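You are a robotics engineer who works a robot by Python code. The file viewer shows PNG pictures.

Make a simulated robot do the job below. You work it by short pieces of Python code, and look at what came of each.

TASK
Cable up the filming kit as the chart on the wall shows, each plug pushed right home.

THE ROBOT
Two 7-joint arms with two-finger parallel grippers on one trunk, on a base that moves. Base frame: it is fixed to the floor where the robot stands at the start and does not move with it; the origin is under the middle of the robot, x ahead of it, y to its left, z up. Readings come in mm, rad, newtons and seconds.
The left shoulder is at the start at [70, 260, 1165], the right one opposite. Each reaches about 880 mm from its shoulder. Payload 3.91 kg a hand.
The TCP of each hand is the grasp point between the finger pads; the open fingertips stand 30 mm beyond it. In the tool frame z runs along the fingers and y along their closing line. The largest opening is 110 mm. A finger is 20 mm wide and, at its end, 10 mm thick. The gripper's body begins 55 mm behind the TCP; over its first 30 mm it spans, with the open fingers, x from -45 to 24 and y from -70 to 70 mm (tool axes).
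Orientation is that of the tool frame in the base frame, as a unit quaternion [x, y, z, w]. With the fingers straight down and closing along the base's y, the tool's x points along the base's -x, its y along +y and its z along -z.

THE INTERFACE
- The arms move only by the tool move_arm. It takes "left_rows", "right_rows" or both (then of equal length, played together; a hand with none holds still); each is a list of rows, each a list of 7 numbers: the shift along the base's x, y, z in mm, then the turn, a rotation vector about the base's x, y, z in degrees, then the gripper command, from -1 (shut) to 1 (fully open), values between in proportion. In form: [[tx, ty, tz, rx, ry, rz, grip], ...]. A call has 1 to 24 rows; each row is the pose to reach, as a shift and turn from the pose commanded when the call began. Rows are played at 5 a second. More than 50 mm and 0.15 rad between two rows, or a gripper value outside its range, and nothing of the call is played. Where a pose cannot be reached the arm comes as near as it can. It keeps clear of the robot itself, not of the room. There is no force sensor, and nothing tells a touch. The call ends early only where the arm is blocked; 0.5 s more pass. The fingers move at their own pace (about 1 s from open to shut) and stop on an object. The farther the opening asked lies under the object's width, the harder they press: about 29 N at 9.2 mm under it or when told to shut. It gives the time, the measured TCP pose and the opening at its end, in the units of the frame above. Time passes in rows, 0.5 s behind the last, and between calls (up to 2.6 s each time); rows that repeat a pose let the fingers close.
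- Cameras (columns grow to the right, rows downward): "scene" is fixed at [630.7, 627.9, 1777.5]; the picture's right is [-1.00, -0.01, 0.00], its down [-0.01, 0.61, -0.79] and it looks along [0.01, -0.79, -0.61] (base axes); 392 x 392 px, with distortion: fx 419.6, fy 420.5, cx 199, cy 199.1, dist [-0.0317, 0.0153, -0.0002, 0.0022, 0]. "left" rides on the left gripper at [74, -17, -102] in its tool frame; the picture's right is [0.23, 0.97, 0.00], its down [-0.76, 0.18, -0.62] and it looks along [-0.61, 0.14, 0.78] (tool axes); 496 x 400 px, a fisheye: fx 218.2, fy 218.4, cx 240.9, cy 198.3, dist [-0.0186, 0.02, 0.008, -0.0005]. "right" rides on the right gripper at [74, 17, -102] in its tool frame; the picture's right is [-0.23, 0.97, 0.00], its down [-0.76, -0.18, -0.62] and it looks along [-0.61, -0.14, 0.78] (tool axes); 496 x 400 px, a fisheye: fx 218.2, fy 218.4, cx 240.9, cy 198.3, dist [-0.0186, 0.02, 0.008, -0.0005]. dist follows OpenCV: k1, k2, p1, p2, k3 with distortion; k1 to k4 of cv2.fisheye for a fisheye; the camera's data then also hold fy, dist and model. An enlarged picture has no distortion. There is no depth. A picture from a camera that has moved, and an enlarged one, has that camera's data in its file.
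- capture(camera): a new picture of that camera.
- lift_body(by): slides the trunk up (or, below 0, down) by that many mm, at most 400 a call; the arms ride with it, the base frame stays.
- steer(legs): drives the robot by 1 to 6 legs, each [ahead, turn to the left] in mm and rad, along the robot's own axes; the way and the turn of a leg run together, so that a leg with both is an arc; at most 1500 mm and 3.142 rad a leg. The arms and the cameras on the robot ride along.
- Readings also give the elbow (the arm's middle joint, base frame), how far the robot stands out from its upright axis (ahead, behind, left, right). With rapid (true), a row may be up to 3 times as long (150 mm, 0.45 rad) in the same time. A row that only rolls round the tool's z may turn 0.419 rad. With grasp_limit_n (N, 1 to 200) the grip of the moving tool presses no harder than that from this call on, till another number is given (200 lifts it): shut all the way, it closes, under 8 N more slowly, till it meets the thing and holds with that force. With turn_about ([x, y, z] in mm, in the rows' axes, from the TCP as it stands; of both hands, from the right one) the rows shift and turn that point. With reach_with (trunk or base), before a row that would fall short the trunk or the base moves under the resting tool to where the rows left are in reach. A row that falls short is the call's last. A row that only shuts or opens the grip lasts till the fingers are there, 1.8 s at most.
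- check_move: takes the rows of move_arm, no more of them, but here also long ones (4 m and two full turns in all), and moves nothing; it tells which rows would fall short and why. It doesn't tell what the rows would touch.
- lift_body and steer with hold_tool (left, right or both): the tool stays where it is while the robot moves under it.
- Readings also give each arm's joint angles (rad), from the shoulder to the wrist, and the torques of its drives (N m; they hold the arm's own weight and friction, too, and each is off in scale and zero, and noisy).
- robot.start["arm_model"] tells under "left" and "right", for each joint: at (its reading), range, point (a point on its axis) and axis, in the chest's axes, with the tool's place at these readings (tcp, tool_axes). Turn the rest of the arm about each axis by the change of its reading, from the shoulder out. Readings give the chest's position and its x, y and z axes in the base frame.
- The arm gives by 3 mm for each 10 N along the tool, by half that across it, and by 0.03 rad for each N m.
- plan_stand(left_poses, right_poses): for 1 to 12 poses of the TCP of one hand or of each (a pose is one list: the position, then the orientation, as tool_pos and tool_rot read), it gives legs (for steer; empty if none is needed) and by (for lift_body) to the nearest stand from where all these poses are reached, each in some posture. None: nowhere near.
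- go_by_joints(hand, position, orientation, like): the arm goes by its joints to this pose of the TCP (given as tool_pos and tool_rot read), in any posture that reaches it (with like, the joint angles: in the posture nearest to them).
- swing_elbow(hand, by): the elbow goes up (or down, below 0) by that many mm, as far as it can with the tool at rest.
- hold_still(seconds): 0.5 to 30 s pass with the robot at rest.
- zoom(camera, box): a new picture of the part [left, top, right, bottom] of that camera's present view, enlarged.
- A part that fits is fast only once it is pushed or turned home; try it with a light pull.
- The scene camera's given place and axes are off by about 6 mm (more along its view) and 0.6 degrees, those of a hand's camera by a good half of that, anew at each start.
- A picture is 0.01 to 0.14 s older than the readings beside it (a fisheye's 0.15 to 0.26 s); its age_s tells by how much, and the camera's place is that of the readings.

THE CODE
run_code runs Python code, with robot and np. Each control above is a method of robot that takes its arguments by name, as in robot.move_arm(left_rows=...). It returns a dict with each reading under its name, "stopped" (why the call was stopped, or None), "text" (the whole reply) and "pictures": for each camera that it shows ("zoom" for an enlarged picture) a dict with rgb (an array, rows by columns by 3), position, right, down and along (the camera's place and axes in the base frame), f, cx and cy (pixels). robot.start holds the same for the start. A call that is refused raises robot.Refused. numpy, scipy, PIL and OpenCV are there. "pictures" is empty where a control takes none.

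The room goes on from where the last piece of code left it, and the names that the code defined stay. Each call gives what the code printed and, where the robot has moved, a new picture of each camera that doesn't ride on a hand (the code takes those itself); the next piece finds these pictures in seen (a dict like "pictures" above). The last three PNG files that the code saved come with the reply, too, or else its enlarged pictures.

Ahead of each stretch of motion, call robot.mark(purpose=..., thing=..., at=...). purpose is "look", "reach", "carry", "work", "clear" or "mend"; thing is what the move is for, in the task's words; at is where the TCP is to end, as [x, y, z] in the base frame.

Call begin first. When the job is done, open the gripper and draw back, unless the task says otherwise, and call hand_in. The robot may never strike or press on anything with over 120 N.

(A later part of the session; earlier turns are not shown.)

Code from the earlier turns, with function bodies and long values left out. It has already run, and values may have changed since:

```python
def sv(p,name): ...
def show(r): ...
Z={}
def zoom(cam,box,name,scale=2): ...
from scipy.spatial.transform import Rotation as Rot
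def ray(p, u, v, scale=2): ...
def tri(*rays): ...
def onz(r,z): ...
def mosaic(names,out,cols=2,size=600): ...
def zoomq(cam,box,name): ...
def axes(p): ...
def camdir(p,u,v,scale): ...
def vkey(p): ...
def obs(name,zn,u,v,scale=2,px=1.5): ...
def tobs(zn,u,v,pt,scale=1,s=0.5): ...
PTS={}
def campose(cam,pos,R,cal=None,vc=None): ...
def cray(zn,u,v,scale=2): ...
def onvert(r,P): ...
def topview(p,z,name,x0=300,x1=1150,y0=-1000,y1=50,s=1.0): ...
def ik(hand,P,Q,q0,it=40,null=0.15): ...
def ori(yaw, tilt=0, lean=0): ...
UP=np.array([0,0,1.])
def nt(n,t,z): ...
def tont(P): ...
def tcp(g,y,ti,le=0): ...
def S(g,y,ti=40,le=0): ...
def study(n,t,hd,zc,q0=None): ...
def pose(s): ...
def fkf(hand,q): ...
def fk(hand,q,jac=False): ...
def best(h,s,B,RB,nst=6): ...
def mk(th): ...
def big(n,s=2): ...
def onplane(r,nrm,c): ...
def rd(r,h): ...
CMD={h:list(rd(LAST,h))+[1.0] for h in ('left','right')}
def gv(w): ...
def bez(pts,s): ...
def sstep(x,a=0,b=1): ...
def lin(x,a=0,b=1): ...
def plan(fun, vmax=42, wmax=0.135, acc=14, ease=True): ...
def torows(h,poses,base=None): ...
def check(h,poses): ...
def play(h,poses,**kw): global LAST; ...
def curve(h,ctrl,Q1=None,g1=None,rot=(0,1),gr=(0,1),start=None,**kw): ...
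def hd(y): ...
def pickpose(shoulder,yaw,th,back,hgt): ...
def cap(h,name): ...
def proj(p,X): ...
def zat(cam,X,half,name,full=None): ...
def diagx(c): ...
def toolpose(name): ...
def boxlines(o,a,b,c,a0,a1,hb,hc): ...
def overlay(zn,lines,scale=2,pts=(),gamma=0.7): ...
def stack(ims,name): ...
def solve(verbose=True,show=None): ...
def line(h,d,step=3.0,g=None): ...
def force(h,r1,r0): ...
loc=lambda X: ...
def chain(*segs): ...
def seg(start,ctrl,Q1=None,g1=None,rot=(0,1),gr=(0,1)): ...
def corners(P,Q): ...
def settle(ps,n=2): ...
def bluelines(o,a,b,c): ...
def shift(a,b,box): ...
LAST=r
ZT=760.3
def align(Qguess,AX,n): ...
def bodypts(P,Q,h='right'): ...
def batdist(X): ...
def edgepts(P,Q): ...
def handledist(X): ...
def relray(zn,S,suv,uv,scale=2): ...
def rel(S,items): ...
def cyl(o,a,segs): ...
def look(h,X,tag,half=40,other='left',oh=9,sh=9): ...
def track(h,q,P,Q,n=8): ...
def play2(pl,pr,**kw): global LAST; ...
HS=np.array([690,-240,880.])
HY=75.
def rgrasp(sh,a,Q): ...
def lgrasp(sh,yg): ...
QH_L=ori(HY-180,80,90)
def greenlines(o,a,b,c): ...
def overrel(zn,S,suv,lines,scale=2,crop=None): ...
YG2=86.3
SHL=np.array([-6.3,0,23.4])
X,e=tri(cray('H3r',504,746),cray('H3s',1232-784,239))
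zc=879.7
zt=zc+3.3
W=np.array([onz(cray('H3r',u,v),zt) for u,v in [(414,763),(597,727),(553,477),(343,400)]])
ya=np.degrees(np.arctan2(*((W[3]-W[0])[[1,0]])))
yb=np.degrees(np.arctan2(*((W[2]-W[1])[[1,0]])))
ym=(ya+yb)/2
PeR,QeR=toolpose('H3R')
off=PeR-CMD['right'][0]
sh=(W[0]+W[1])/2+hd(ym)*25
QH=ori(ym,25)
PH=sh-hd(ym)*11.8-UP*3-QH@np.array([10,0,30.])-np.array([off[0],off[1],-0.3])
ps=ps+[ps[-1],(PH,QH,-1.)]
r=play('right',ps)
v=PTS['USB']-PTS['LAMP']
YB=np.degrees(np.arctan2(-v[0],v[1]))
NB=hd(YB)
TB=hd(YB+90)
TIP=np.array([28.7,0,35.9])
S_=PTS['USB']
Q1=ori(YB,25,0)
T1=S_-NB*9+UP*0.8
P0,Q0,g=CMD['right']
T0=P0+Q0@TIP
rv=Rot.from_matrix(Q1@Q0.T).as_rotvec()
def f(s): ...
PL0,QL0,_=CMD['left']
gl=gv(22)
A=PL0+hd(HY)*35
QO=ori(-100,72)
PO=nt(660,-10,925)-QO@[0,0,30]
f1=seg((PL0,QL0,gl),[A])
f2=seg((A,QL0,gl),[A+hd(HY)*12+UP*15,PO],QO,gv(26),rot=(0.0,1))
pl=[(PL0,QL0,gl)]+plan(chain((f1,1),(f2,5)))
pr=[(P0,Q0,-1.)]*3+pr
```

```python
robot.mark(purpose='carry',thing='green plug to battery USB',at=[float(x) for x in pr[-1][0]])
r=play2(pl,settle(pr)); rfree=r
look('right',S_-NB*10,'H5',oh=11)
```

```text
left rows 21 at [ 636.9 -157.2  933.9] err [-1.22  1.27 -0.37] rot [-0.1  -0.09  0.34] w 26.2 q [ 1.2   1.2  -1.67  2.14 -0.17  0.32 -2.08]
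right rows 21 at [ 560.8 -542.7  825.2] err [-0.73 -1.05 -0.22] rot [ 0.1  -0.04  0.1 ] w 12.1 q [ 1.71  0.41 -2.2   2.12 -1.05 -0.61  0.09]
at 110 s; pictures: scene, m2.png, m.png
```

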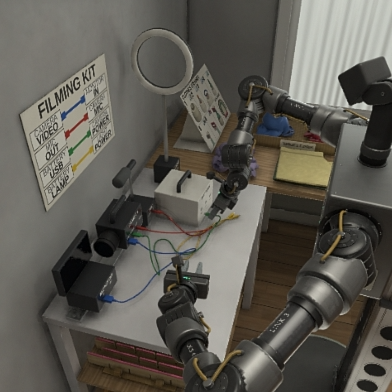

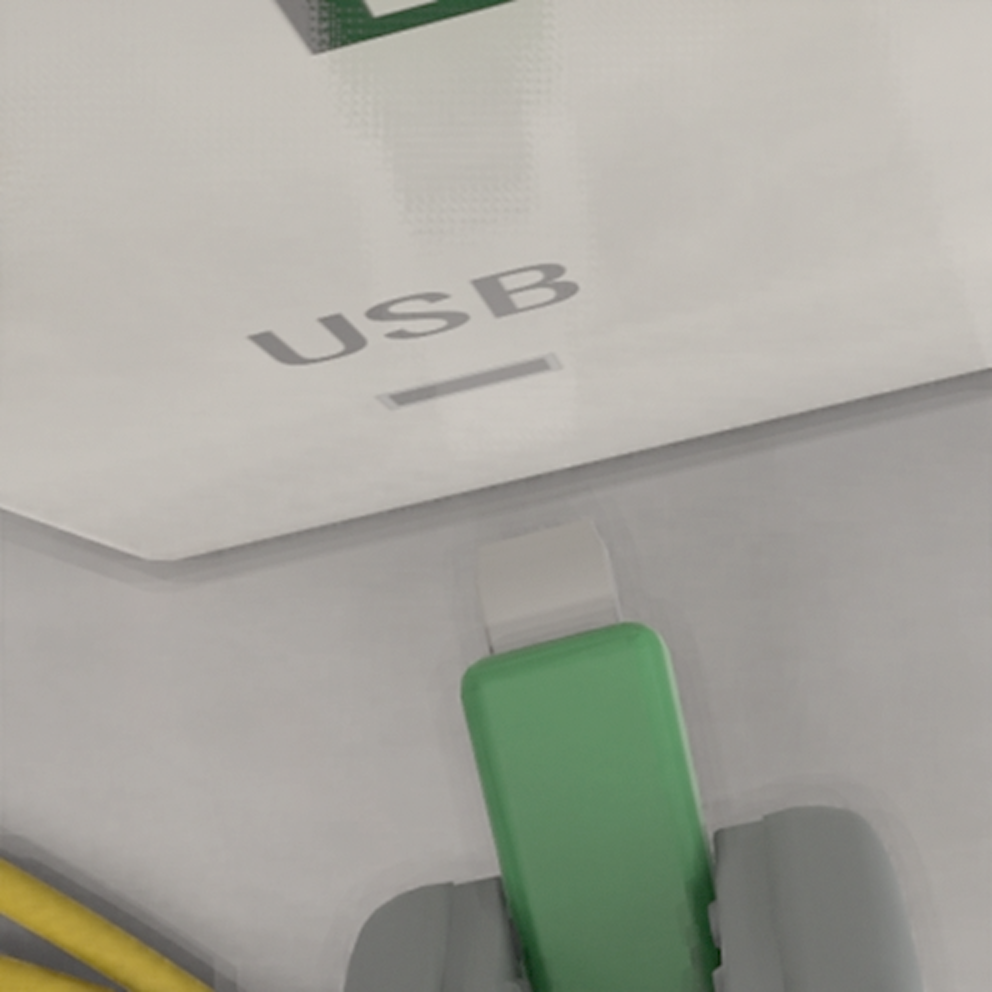

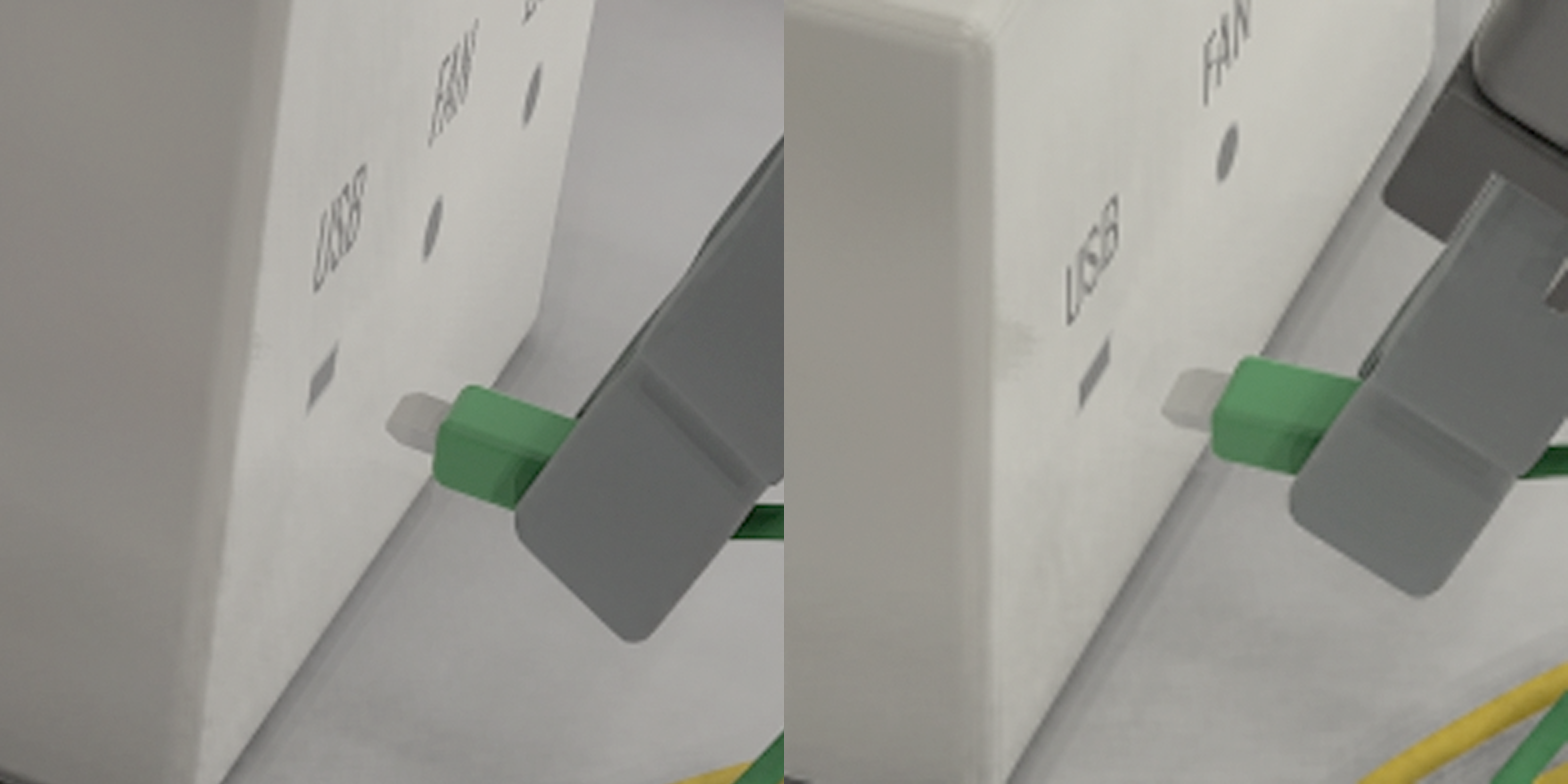

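```python
it=[('H5a',(470,381),(536.5,533.5)),('H5o',(422.5,478.5),(494.5,512)),('H5s',(310.5,373),(388.5,391))]
X,e=rel(S_,it); tob=lambda v:np.array([v@NB,v@TB,v[2]]); d=tob(X-S_); print('tip',d,e)
def greenlines(o,a,b,c): return boxlines(o,a,b,c,-6.8,-1.5,4.2,1.25)+boxlines(o,a,b,c,-31.8,-6.8,6,3.4)+boxlines(o,a,b,c,0,0,3.5,0.4)
Ls=greenlines(X,NB,TB,UP)
stack([overrel(zn,S_,s,Ls,4,350) for zn,s,_ in it[1:]],'m.png')
e_=[onz(cray('H5a',u,v),ZT+2) for u,v in [(175,559),(990,368)]]; v=e_[0]-e_[1]; print('battery edge yaw',np.degrees(np.arctan2(-v[0],v[1])))
e_=[onz(cray('H5a',u,v),S_[2]) for u,v in [(462,695),(531,990)]]; v=e_[0]-e_[1]; print('plug yaw',np.degrees(np.arctan2(v[1],v[0])))
zoomq('scene',[100,190,250,340],'t1');big('t1')
```

```text
tip [-9.08 -1.95 -1.59] [0.07 0.11 0.08]
battery edge yaw -21.64234732880019
plug yaw -20.163225129653885
at 110 s; pictures: m.png, t1.png
```

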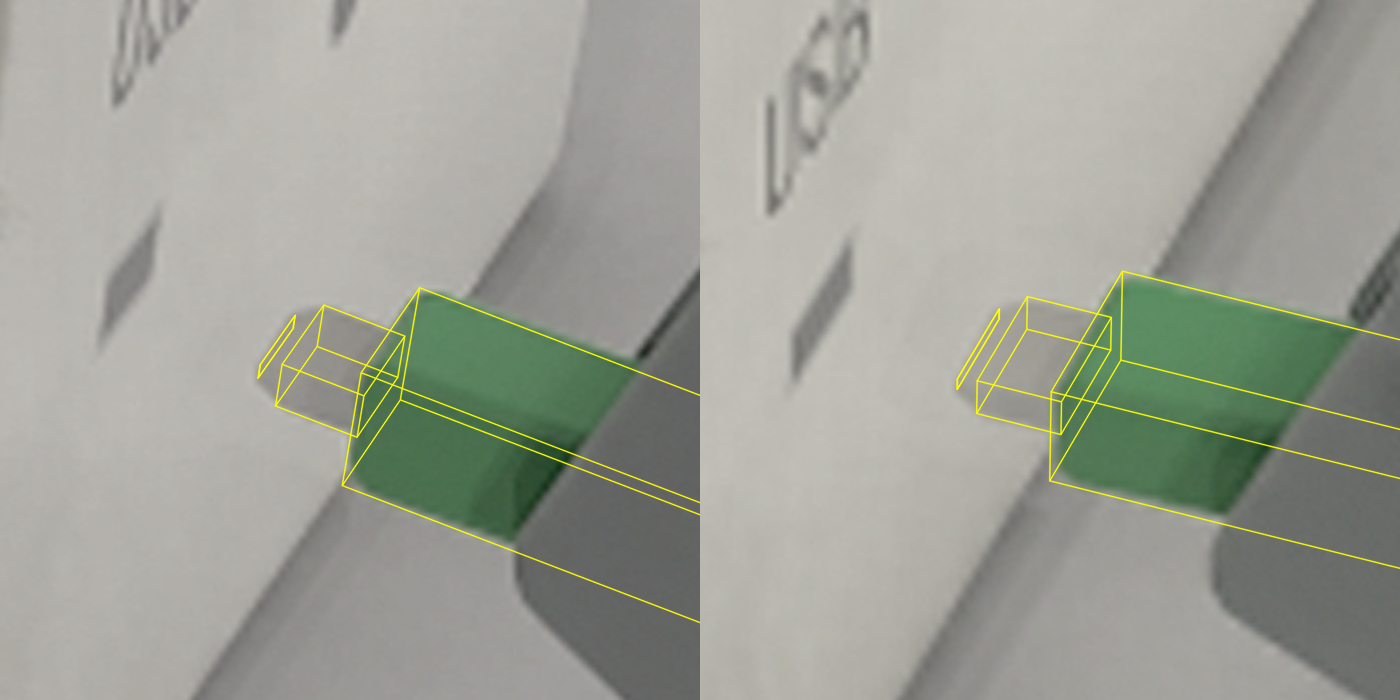

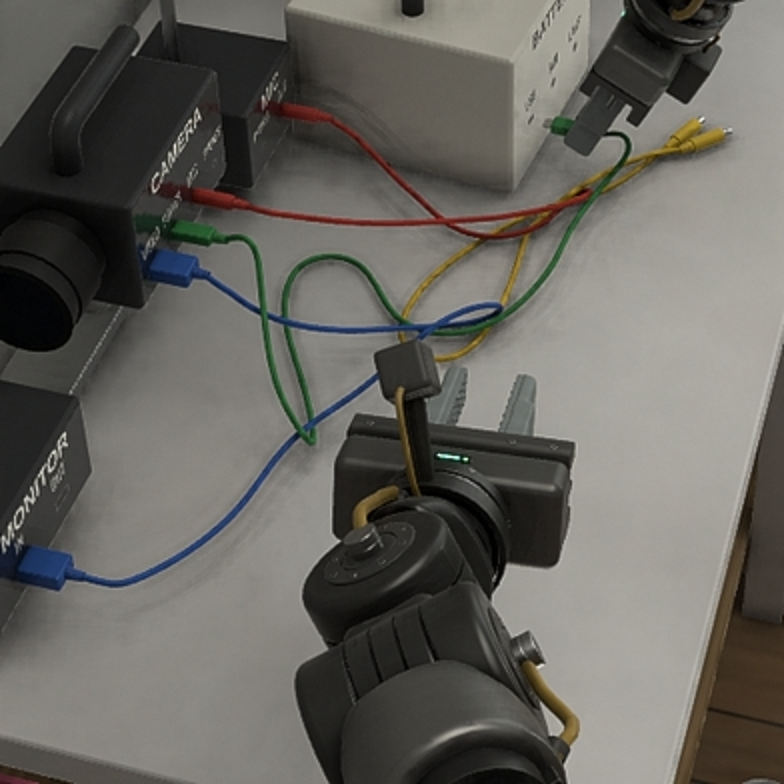

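```python
bv=lambda a,b,c:NB*a+TB*b+UP*c
P0,Q0,_=CMD['right']; Q1=Rot.from_euler('z',-0.6,degrees=True).as_matrix()@Q0; P1=P0+bv(7,1.95,1.6)+Q0@TIP-Q1@TIP
ps=settle(curve('right',[P0+bv(2.5,1.95,1.6),P1],Q1,vmax=9))
robot.mark(purpose='carry',thing='green plug to battery USB',at=[float(x) for x in P1])
r=play('right',ps); rfree=r
look('right',S_-NB*10,'H6',oh=11)
```

```text
right rows 5 at [ 569.4 -541.9  827.2] err [0.48 0.07 0.18] rot err deg [ 0.1  -0.06  0.1 ] w 12.1 q [ 1.71  0.4  -2.19  2.1  -1.05 -0.59  0.08] tq [24.    0.1   6.16  0.65 -0.03 -0.45  0.03]
at 111 s; pictures: scene, m2.png, m.png
```

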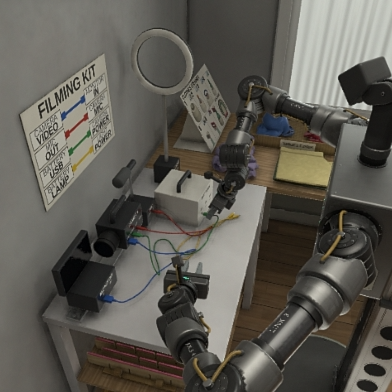

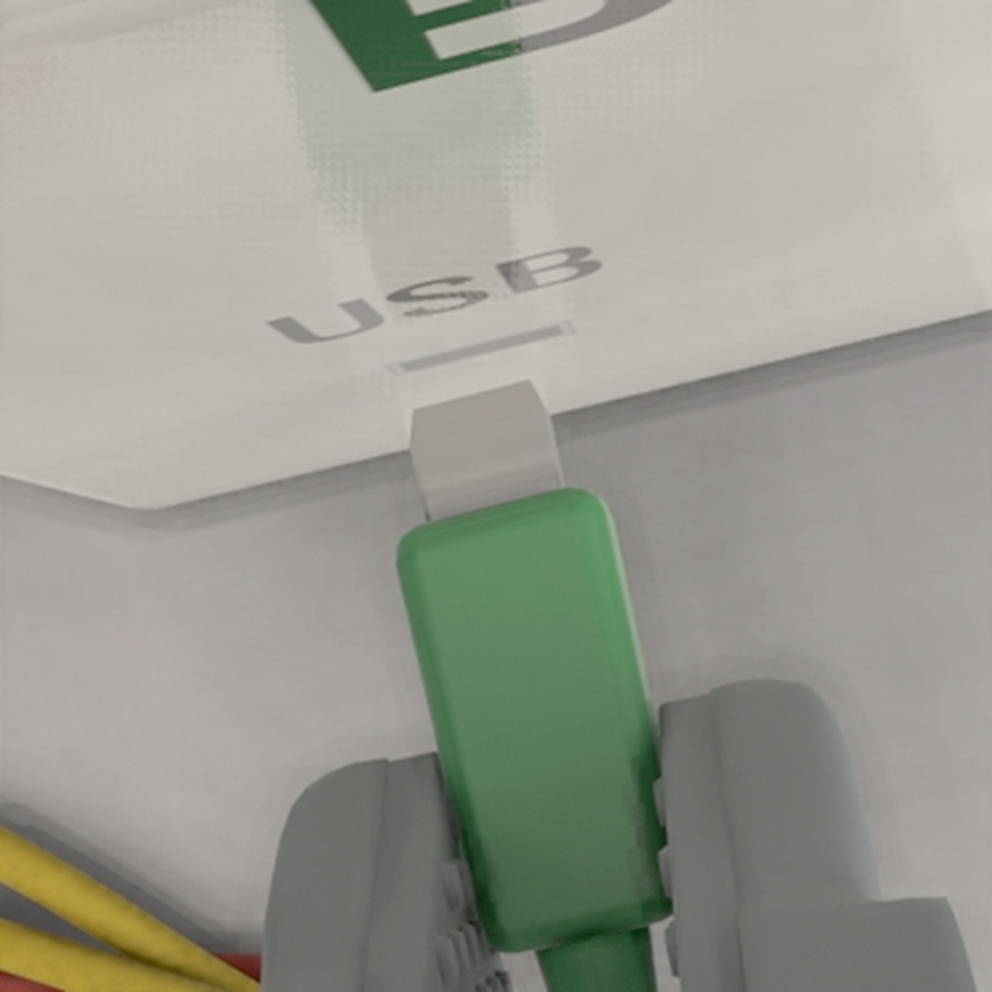

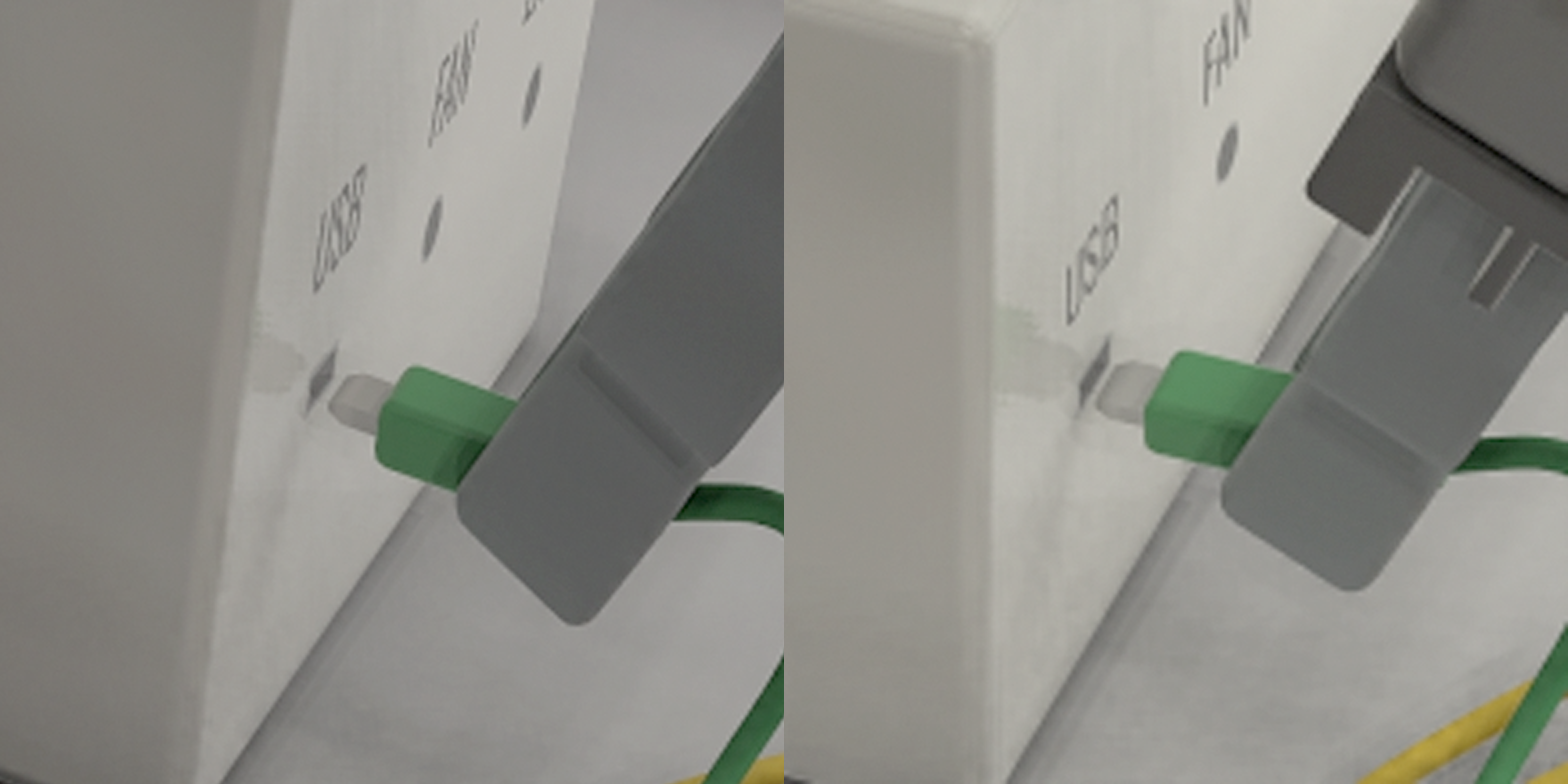

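```python
it=[('H6a',(481.5,348),(472,394.5)),('H6o',(422.5,478.5),(437,494)),('H6s',(310.5,373),(324,384))]
X,e=rel(S_,it); d=tob(X-S_); print('tip',d,e)
if np.hypot(d[1],d[2])<1.7:
    P0,Q0,_=CMD['right']; L=-d[0]+6.8
    ps=[(P0+bv(n_,-d[1]*0.9,-d[2]*0.9),Q0,-1.) for n_ in (0.8,2.5,5,7.5,L+1,L+3,L+4.5,L+4.5,L+4.5)]
    robot.mark(purpose='work',thing='green plug into battery USB',at=[float(x) for x in ps[-1][0]])
    r=play('right',ps); print(tob(rd(r,'right')[0]-CMD['right'][0]),'F',force('right',r,rfree))
    look('right',S_-NB*10,'H7',oh=11); print('battery shift px',shift('H6s','H7s',(80,5,240,100)))
```

```text
tip [-2.27  1.14 -0.37] [0.08 0.17 0.23]
right rows 9 at [ 575.9 -547.2  827.1] err [-5.29  0.67 -0.25] rot err deg [0.41 0.59 0.37] w 12.0 q [ 1.71  0.41 -2.18  2.05 -1.03 -0.55  0.03] tq [28.57  1.67  7.68 -2.35 -0.05 -2.98  0.05]
[-5.17 -1.3  -0.25] F [10.08 -1.14  2.78]
battery shift px (array([-22.7 ,  -4.42], dtype=float32), 0.5631094574928284)
at 113 s; pictures: scene, m2.png, m.png
```

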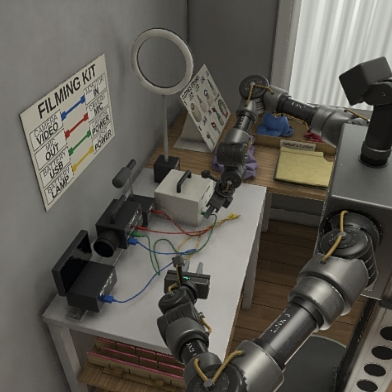

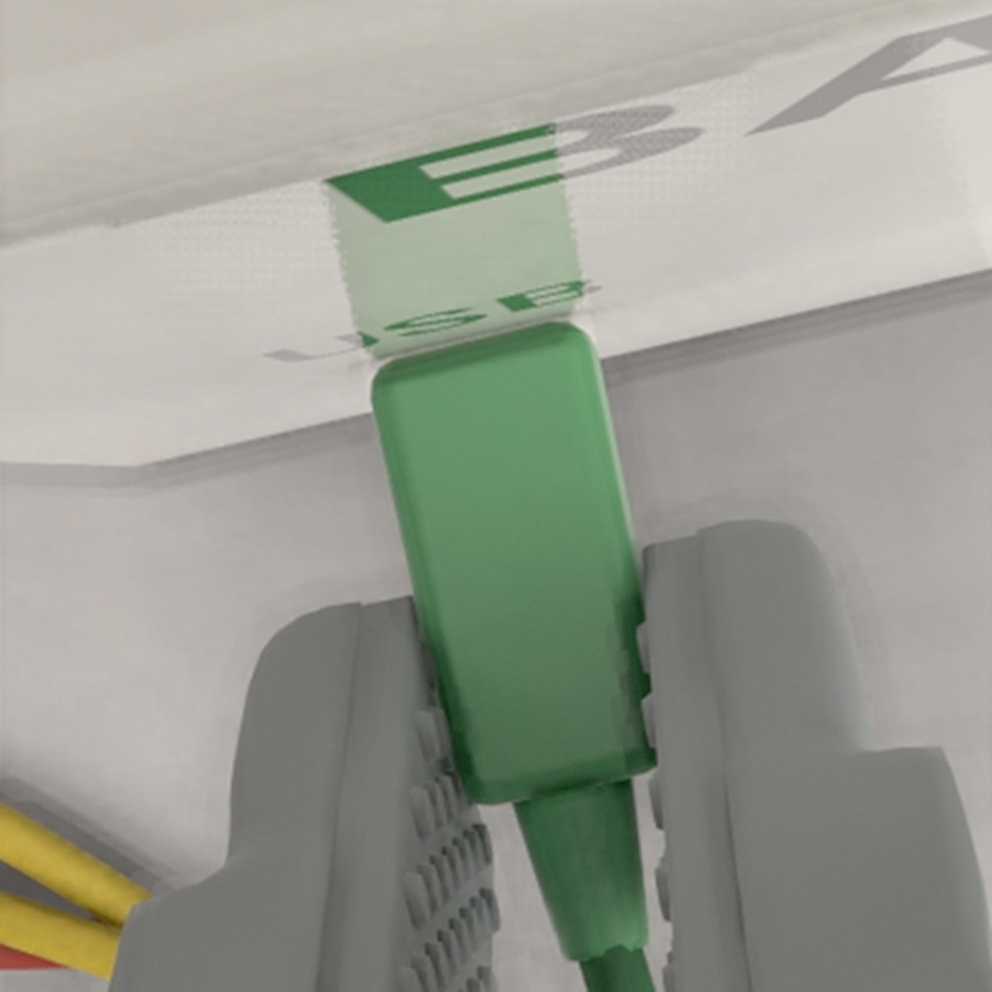

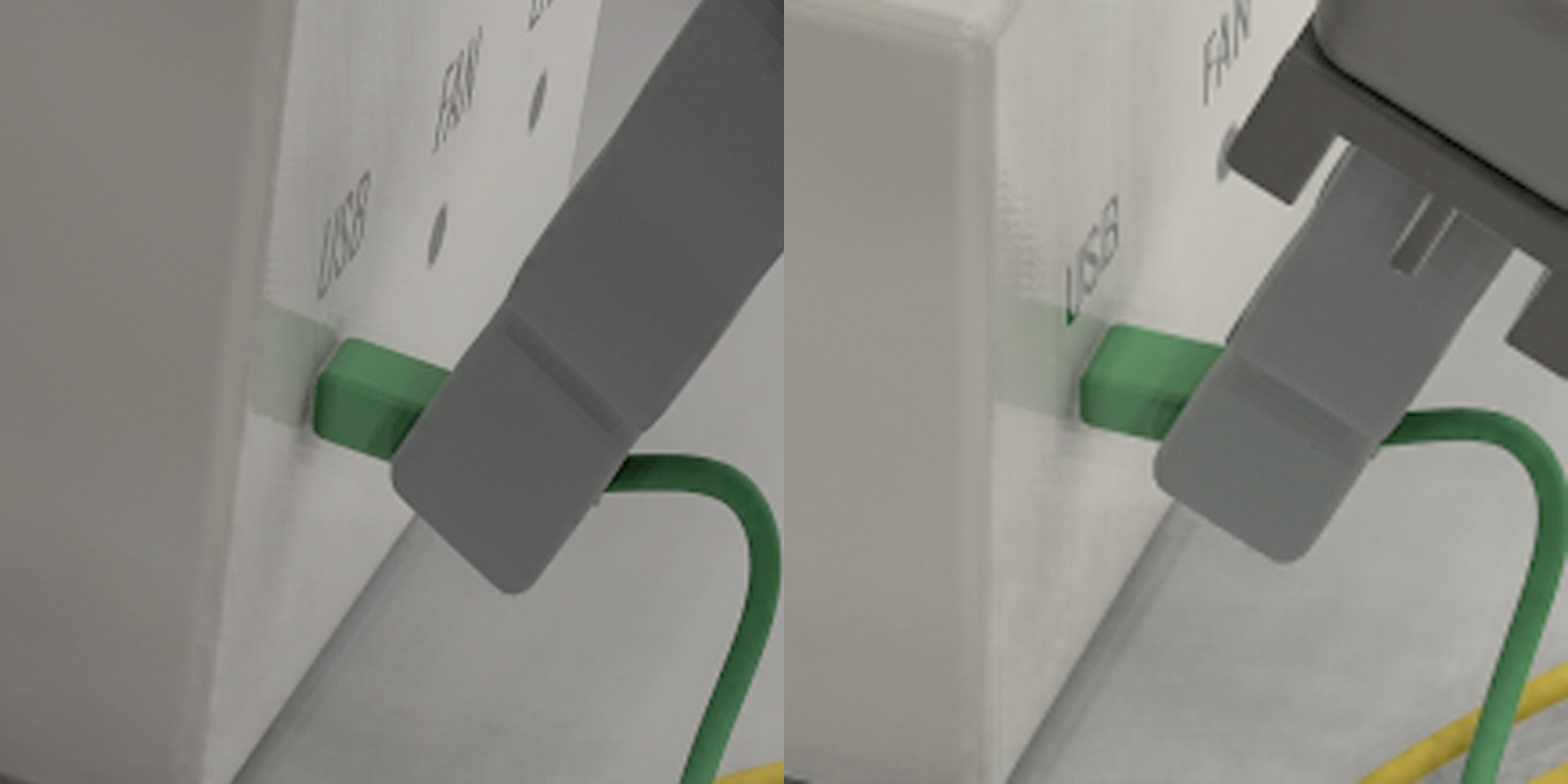

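```python
print(look.__doc__)
import dis
U=PTS['USB']
look('right',U,'u9',half=40,other='left',oh=9,sh=9)
print(Z['u9a'].keys())
```

```text
None
dict_keys(['position', 'right', 'down', 'along', 'f', 'cx', 'cy', 'age_s', 'rgb', 'cam'])
at 113 s; pictures: m2.png, m.png
```

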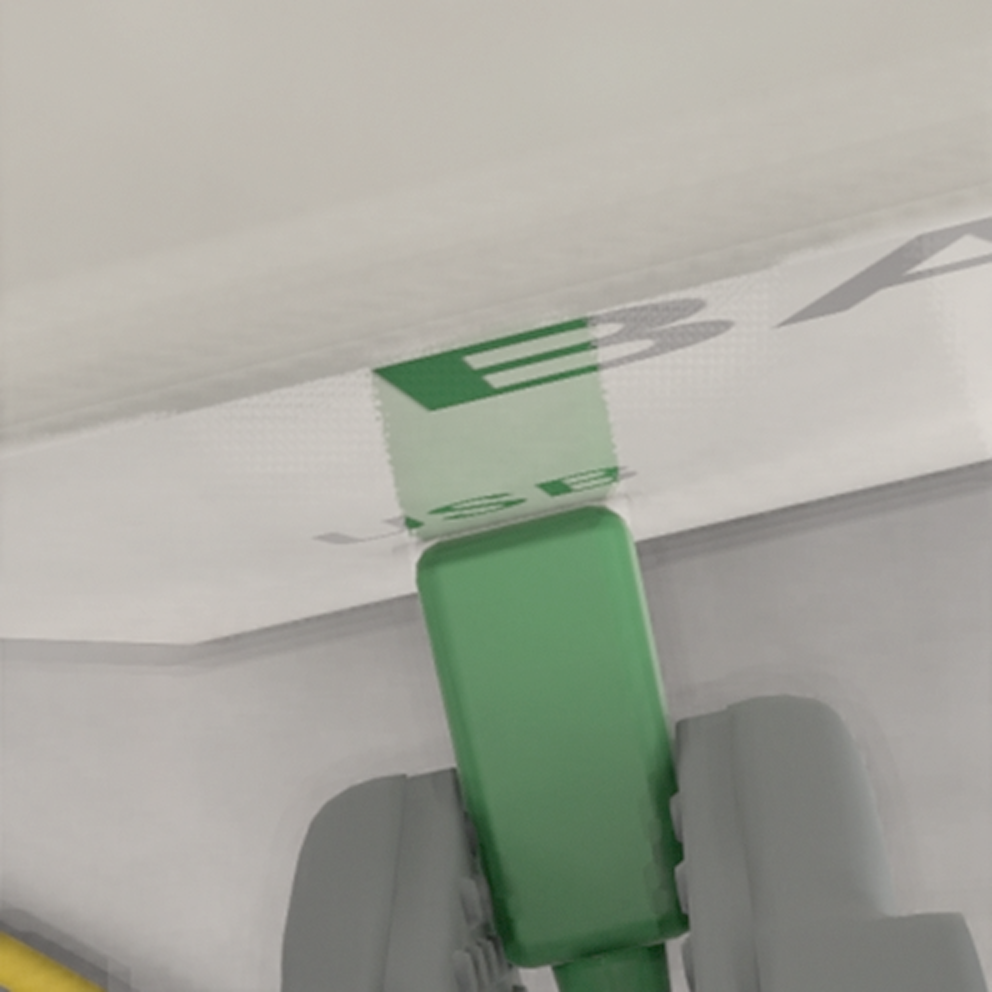

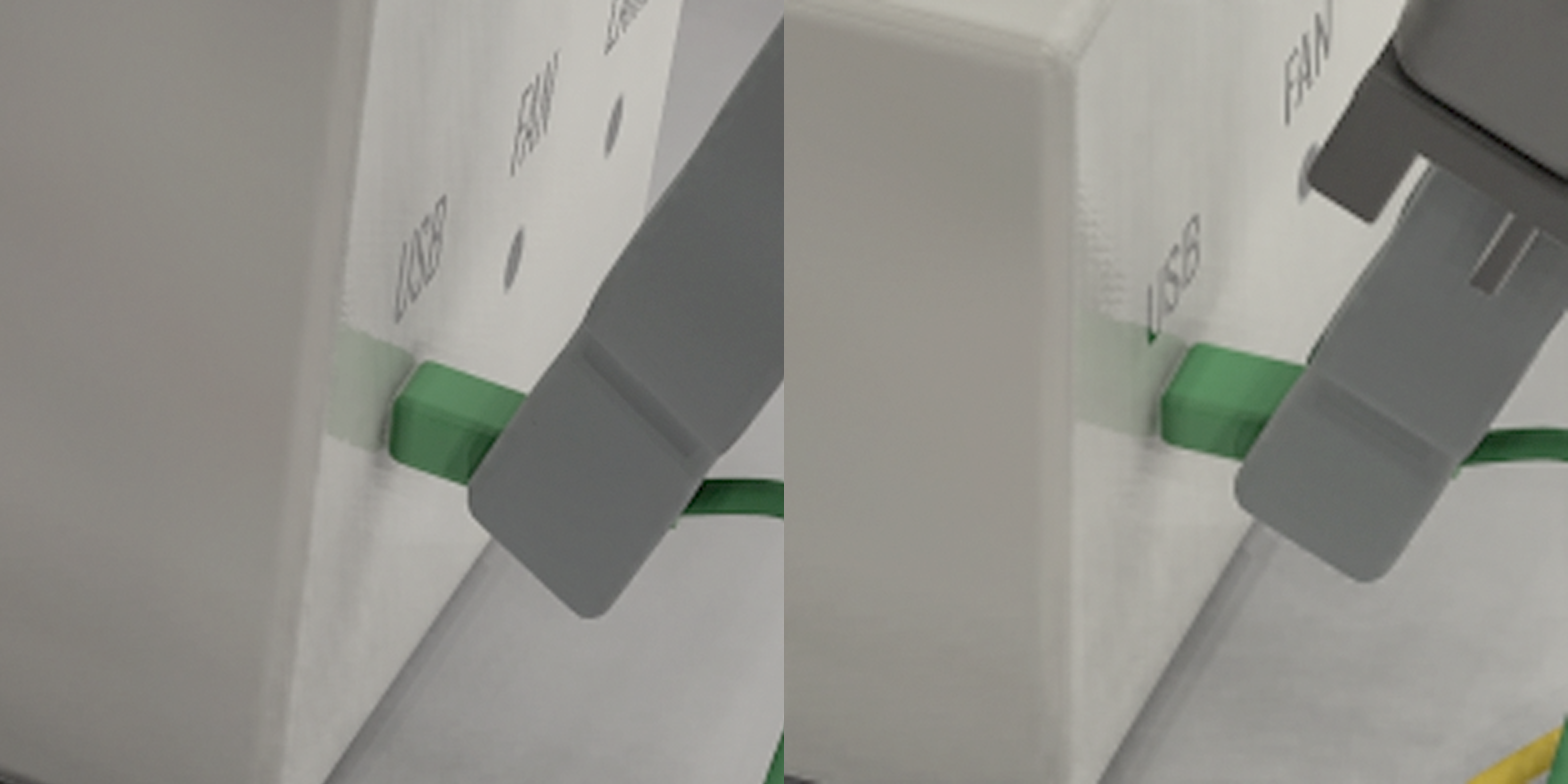

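```python
r0=LAST
d=-NB*6.4
robot.mark(purpose='work',thing='green plug in battery USB: light pull check',at=list(CMD['right'][0]+d))
r=play('right',settle(line('right',d),2))
print(r['stopped'],r['right_tool_pos'],CMD['right'][0],r['right_gripper_width'])
print(force('right',r,r0))
look('right',U,'u10',half=40,other='left',oh=9,sh=9)
```

```text
right rows 5 at [ 575.6 -547.1  826.6] err [ 0.37 -1.56 -0.75] rot err deg [ 0.1  -0.06  0.1 ] w 12.0 q [ 1.71  0.41 -2.18  2.07 -1.04 -0.57  0.04] tq [22.92  0.93  5.65  1.14 -0.21 -0.41  0.03]
None [575.6, -547.1, 826.6] [ 575.23 -545.54  827.35] 12.0
[-10.6    0.31  -3.51]
at 114 s; pictures: scene, m2.png, m.png
```

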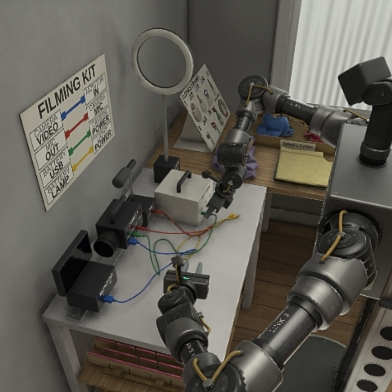

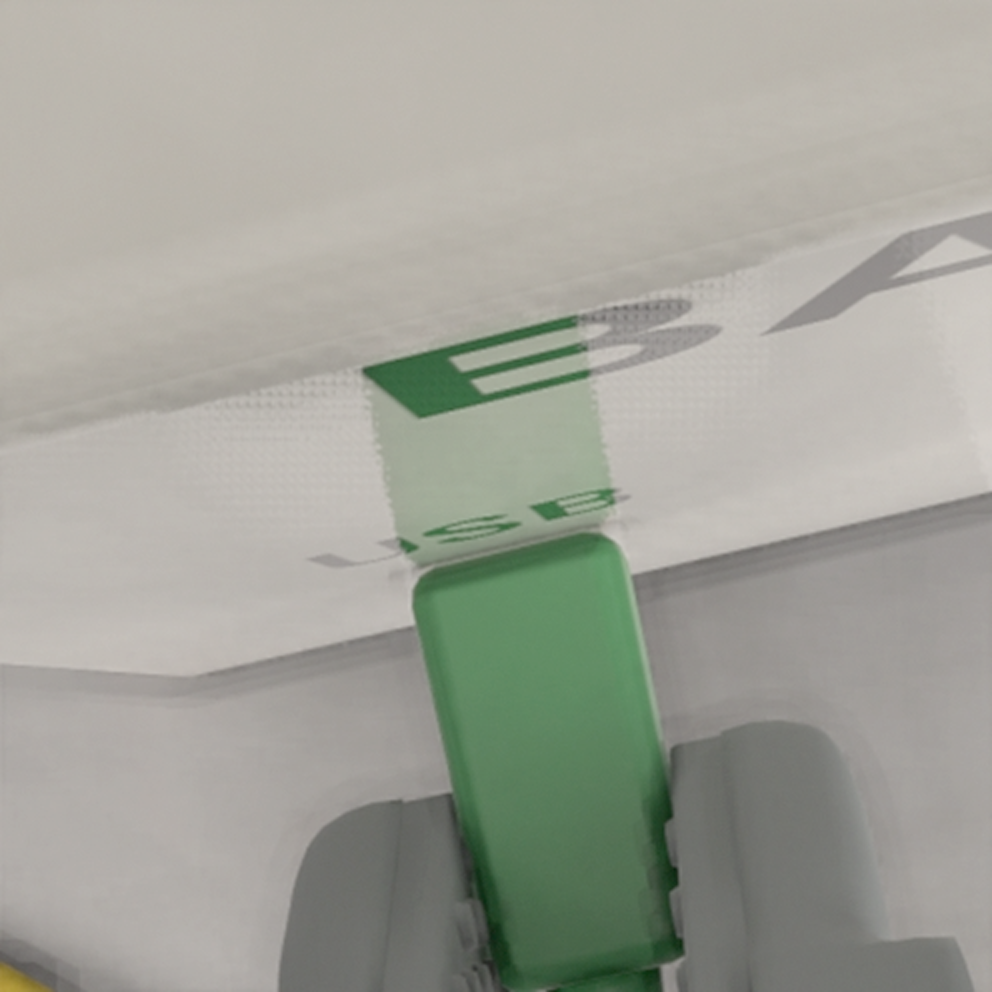

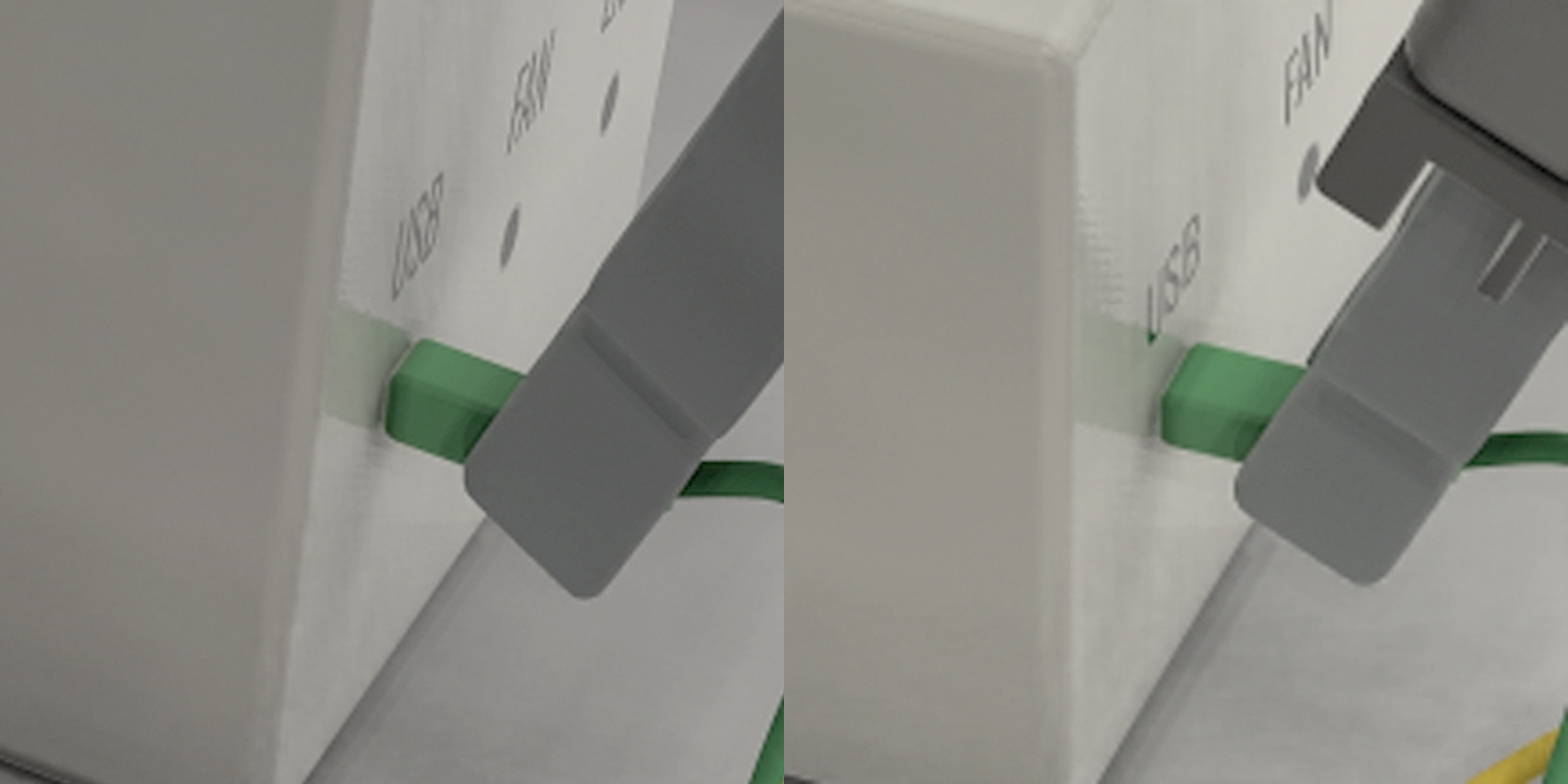

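```python
zat('scene',np.array([475,-600,765.]),12,'ys1')
zat('scene',np.array([560,-520,765.]),40,'ys2')
zat('left',np.array([475,-600,765.]),20,'yl1')
stack([big('ys1')],'a.png'); stack([big('ys2')],'b.png'); stack([big('yl1')],'c.png')
print(Z['ys1']['rgb'].shape,Z['yl1']['rgb'].shape)
```

```text
Traceback (most recent call last):
  File "code100", line 4, in <module>
    stack([big('ys1')],'a.png'); stack([big('ys2')],'b.png'); stack([big('yl1')],'c.png')
    ~~~~~^^^^^^^^^^^^^^^^^^^^^^
  File "code30", line 23, in stack
    h=max(i.shape[0] for i in ims); Image.fromarray(np.hstack([np.pad(i,((0,h-i.shape[0]),(0,0),(0,0))) for i in ims])).save(name)
  File "code30", line 23, in <genexpr>
    h=max(i.shape[0] for i in ims); Image.fromarray(np.hstack([np.pad(i,((0,h-i.shape[0]),(0,0),(0,0))) for i in ims])).save(name)
          ^^^^^^^
AttributeError: 'NoneType' object has no attribute 'shape'
at 114 s; pictures: ys1.png
```

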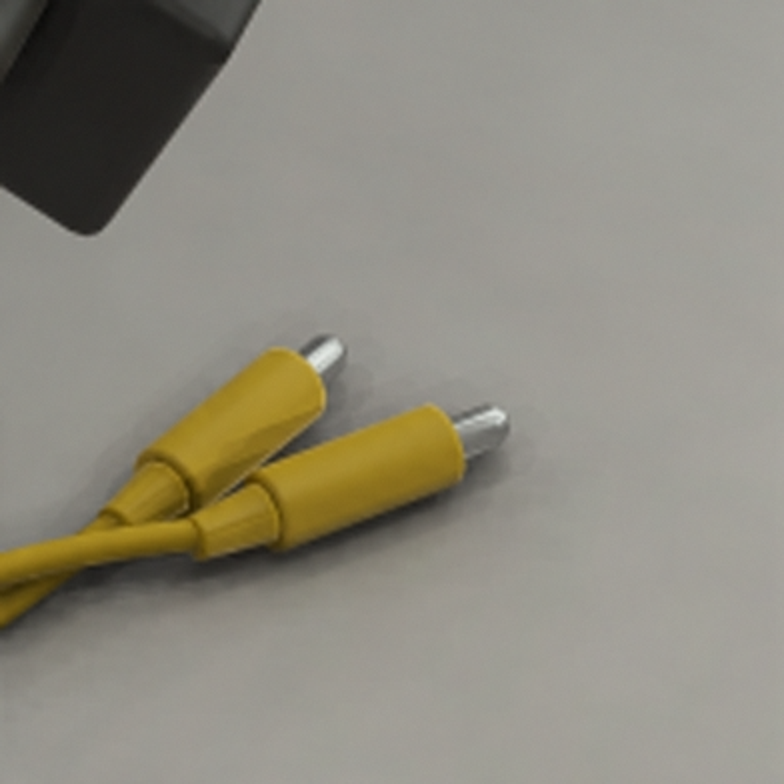

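```python
big('ys2'); big('yl1')
zat('left',np.array([560,-520,765.]),70,'yl2'); big('yl2')
```

```text
at 114 s; pictures: ys2.png, yl1.png, yl2.png
```

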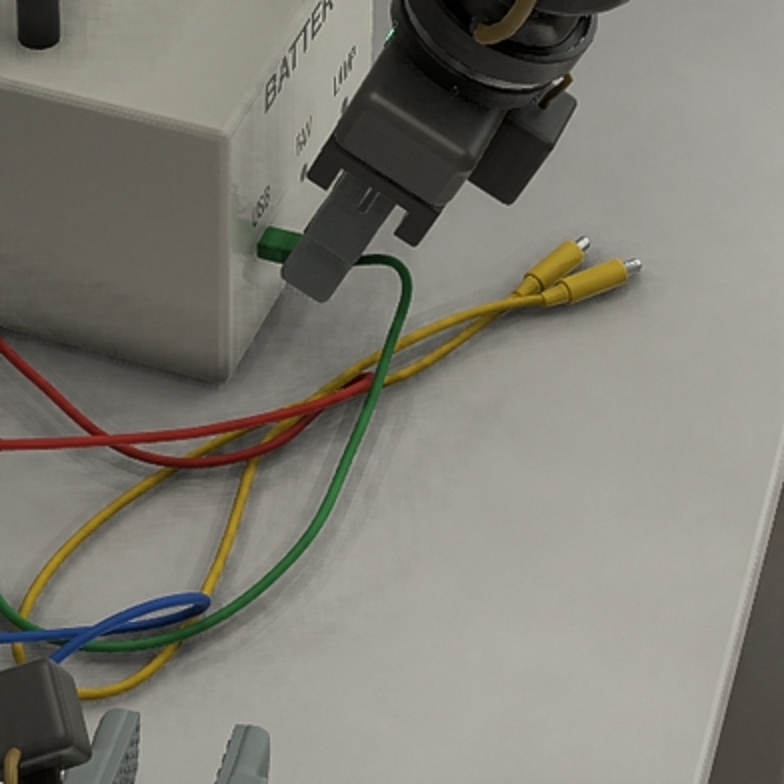

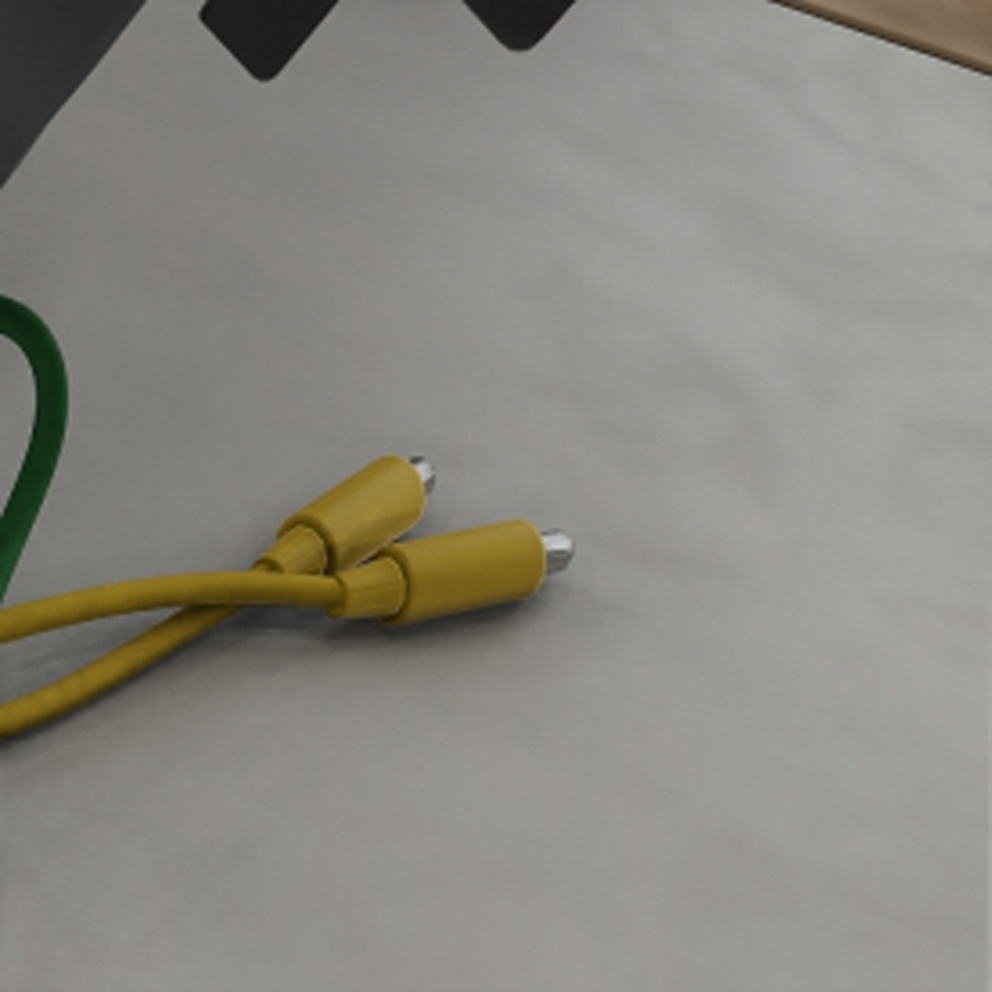

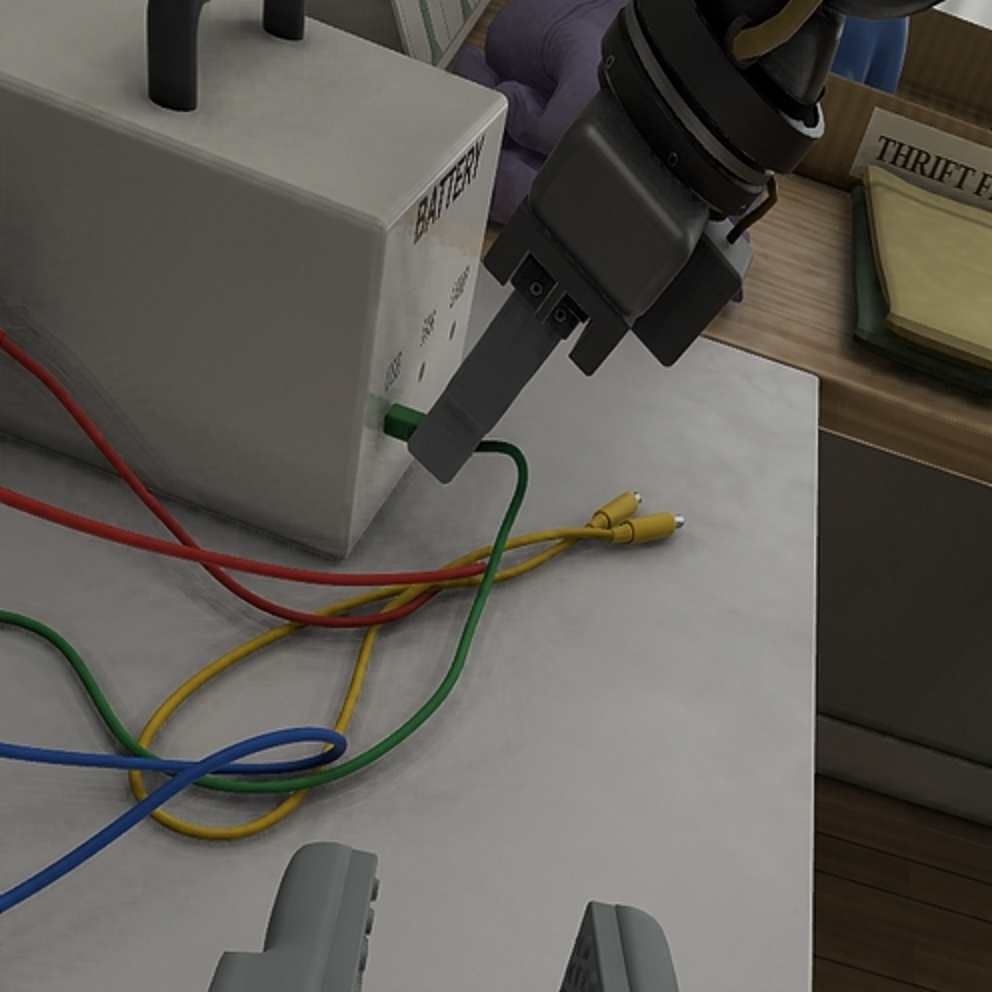

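```python
Xc=onz(cray('ys2',310,410),765); print(Xc)
zat('scene',Xc,13,'xs1'); big('xs1')
zat('left',Xc,24,'xl1'); big('xl1')
cap('right','xr0'); big('xr0')
```

```text
[ 590.79 -509.84  765.  ]
at 114 s; pictures: xs1.png, xl1.png, xr0.png
```

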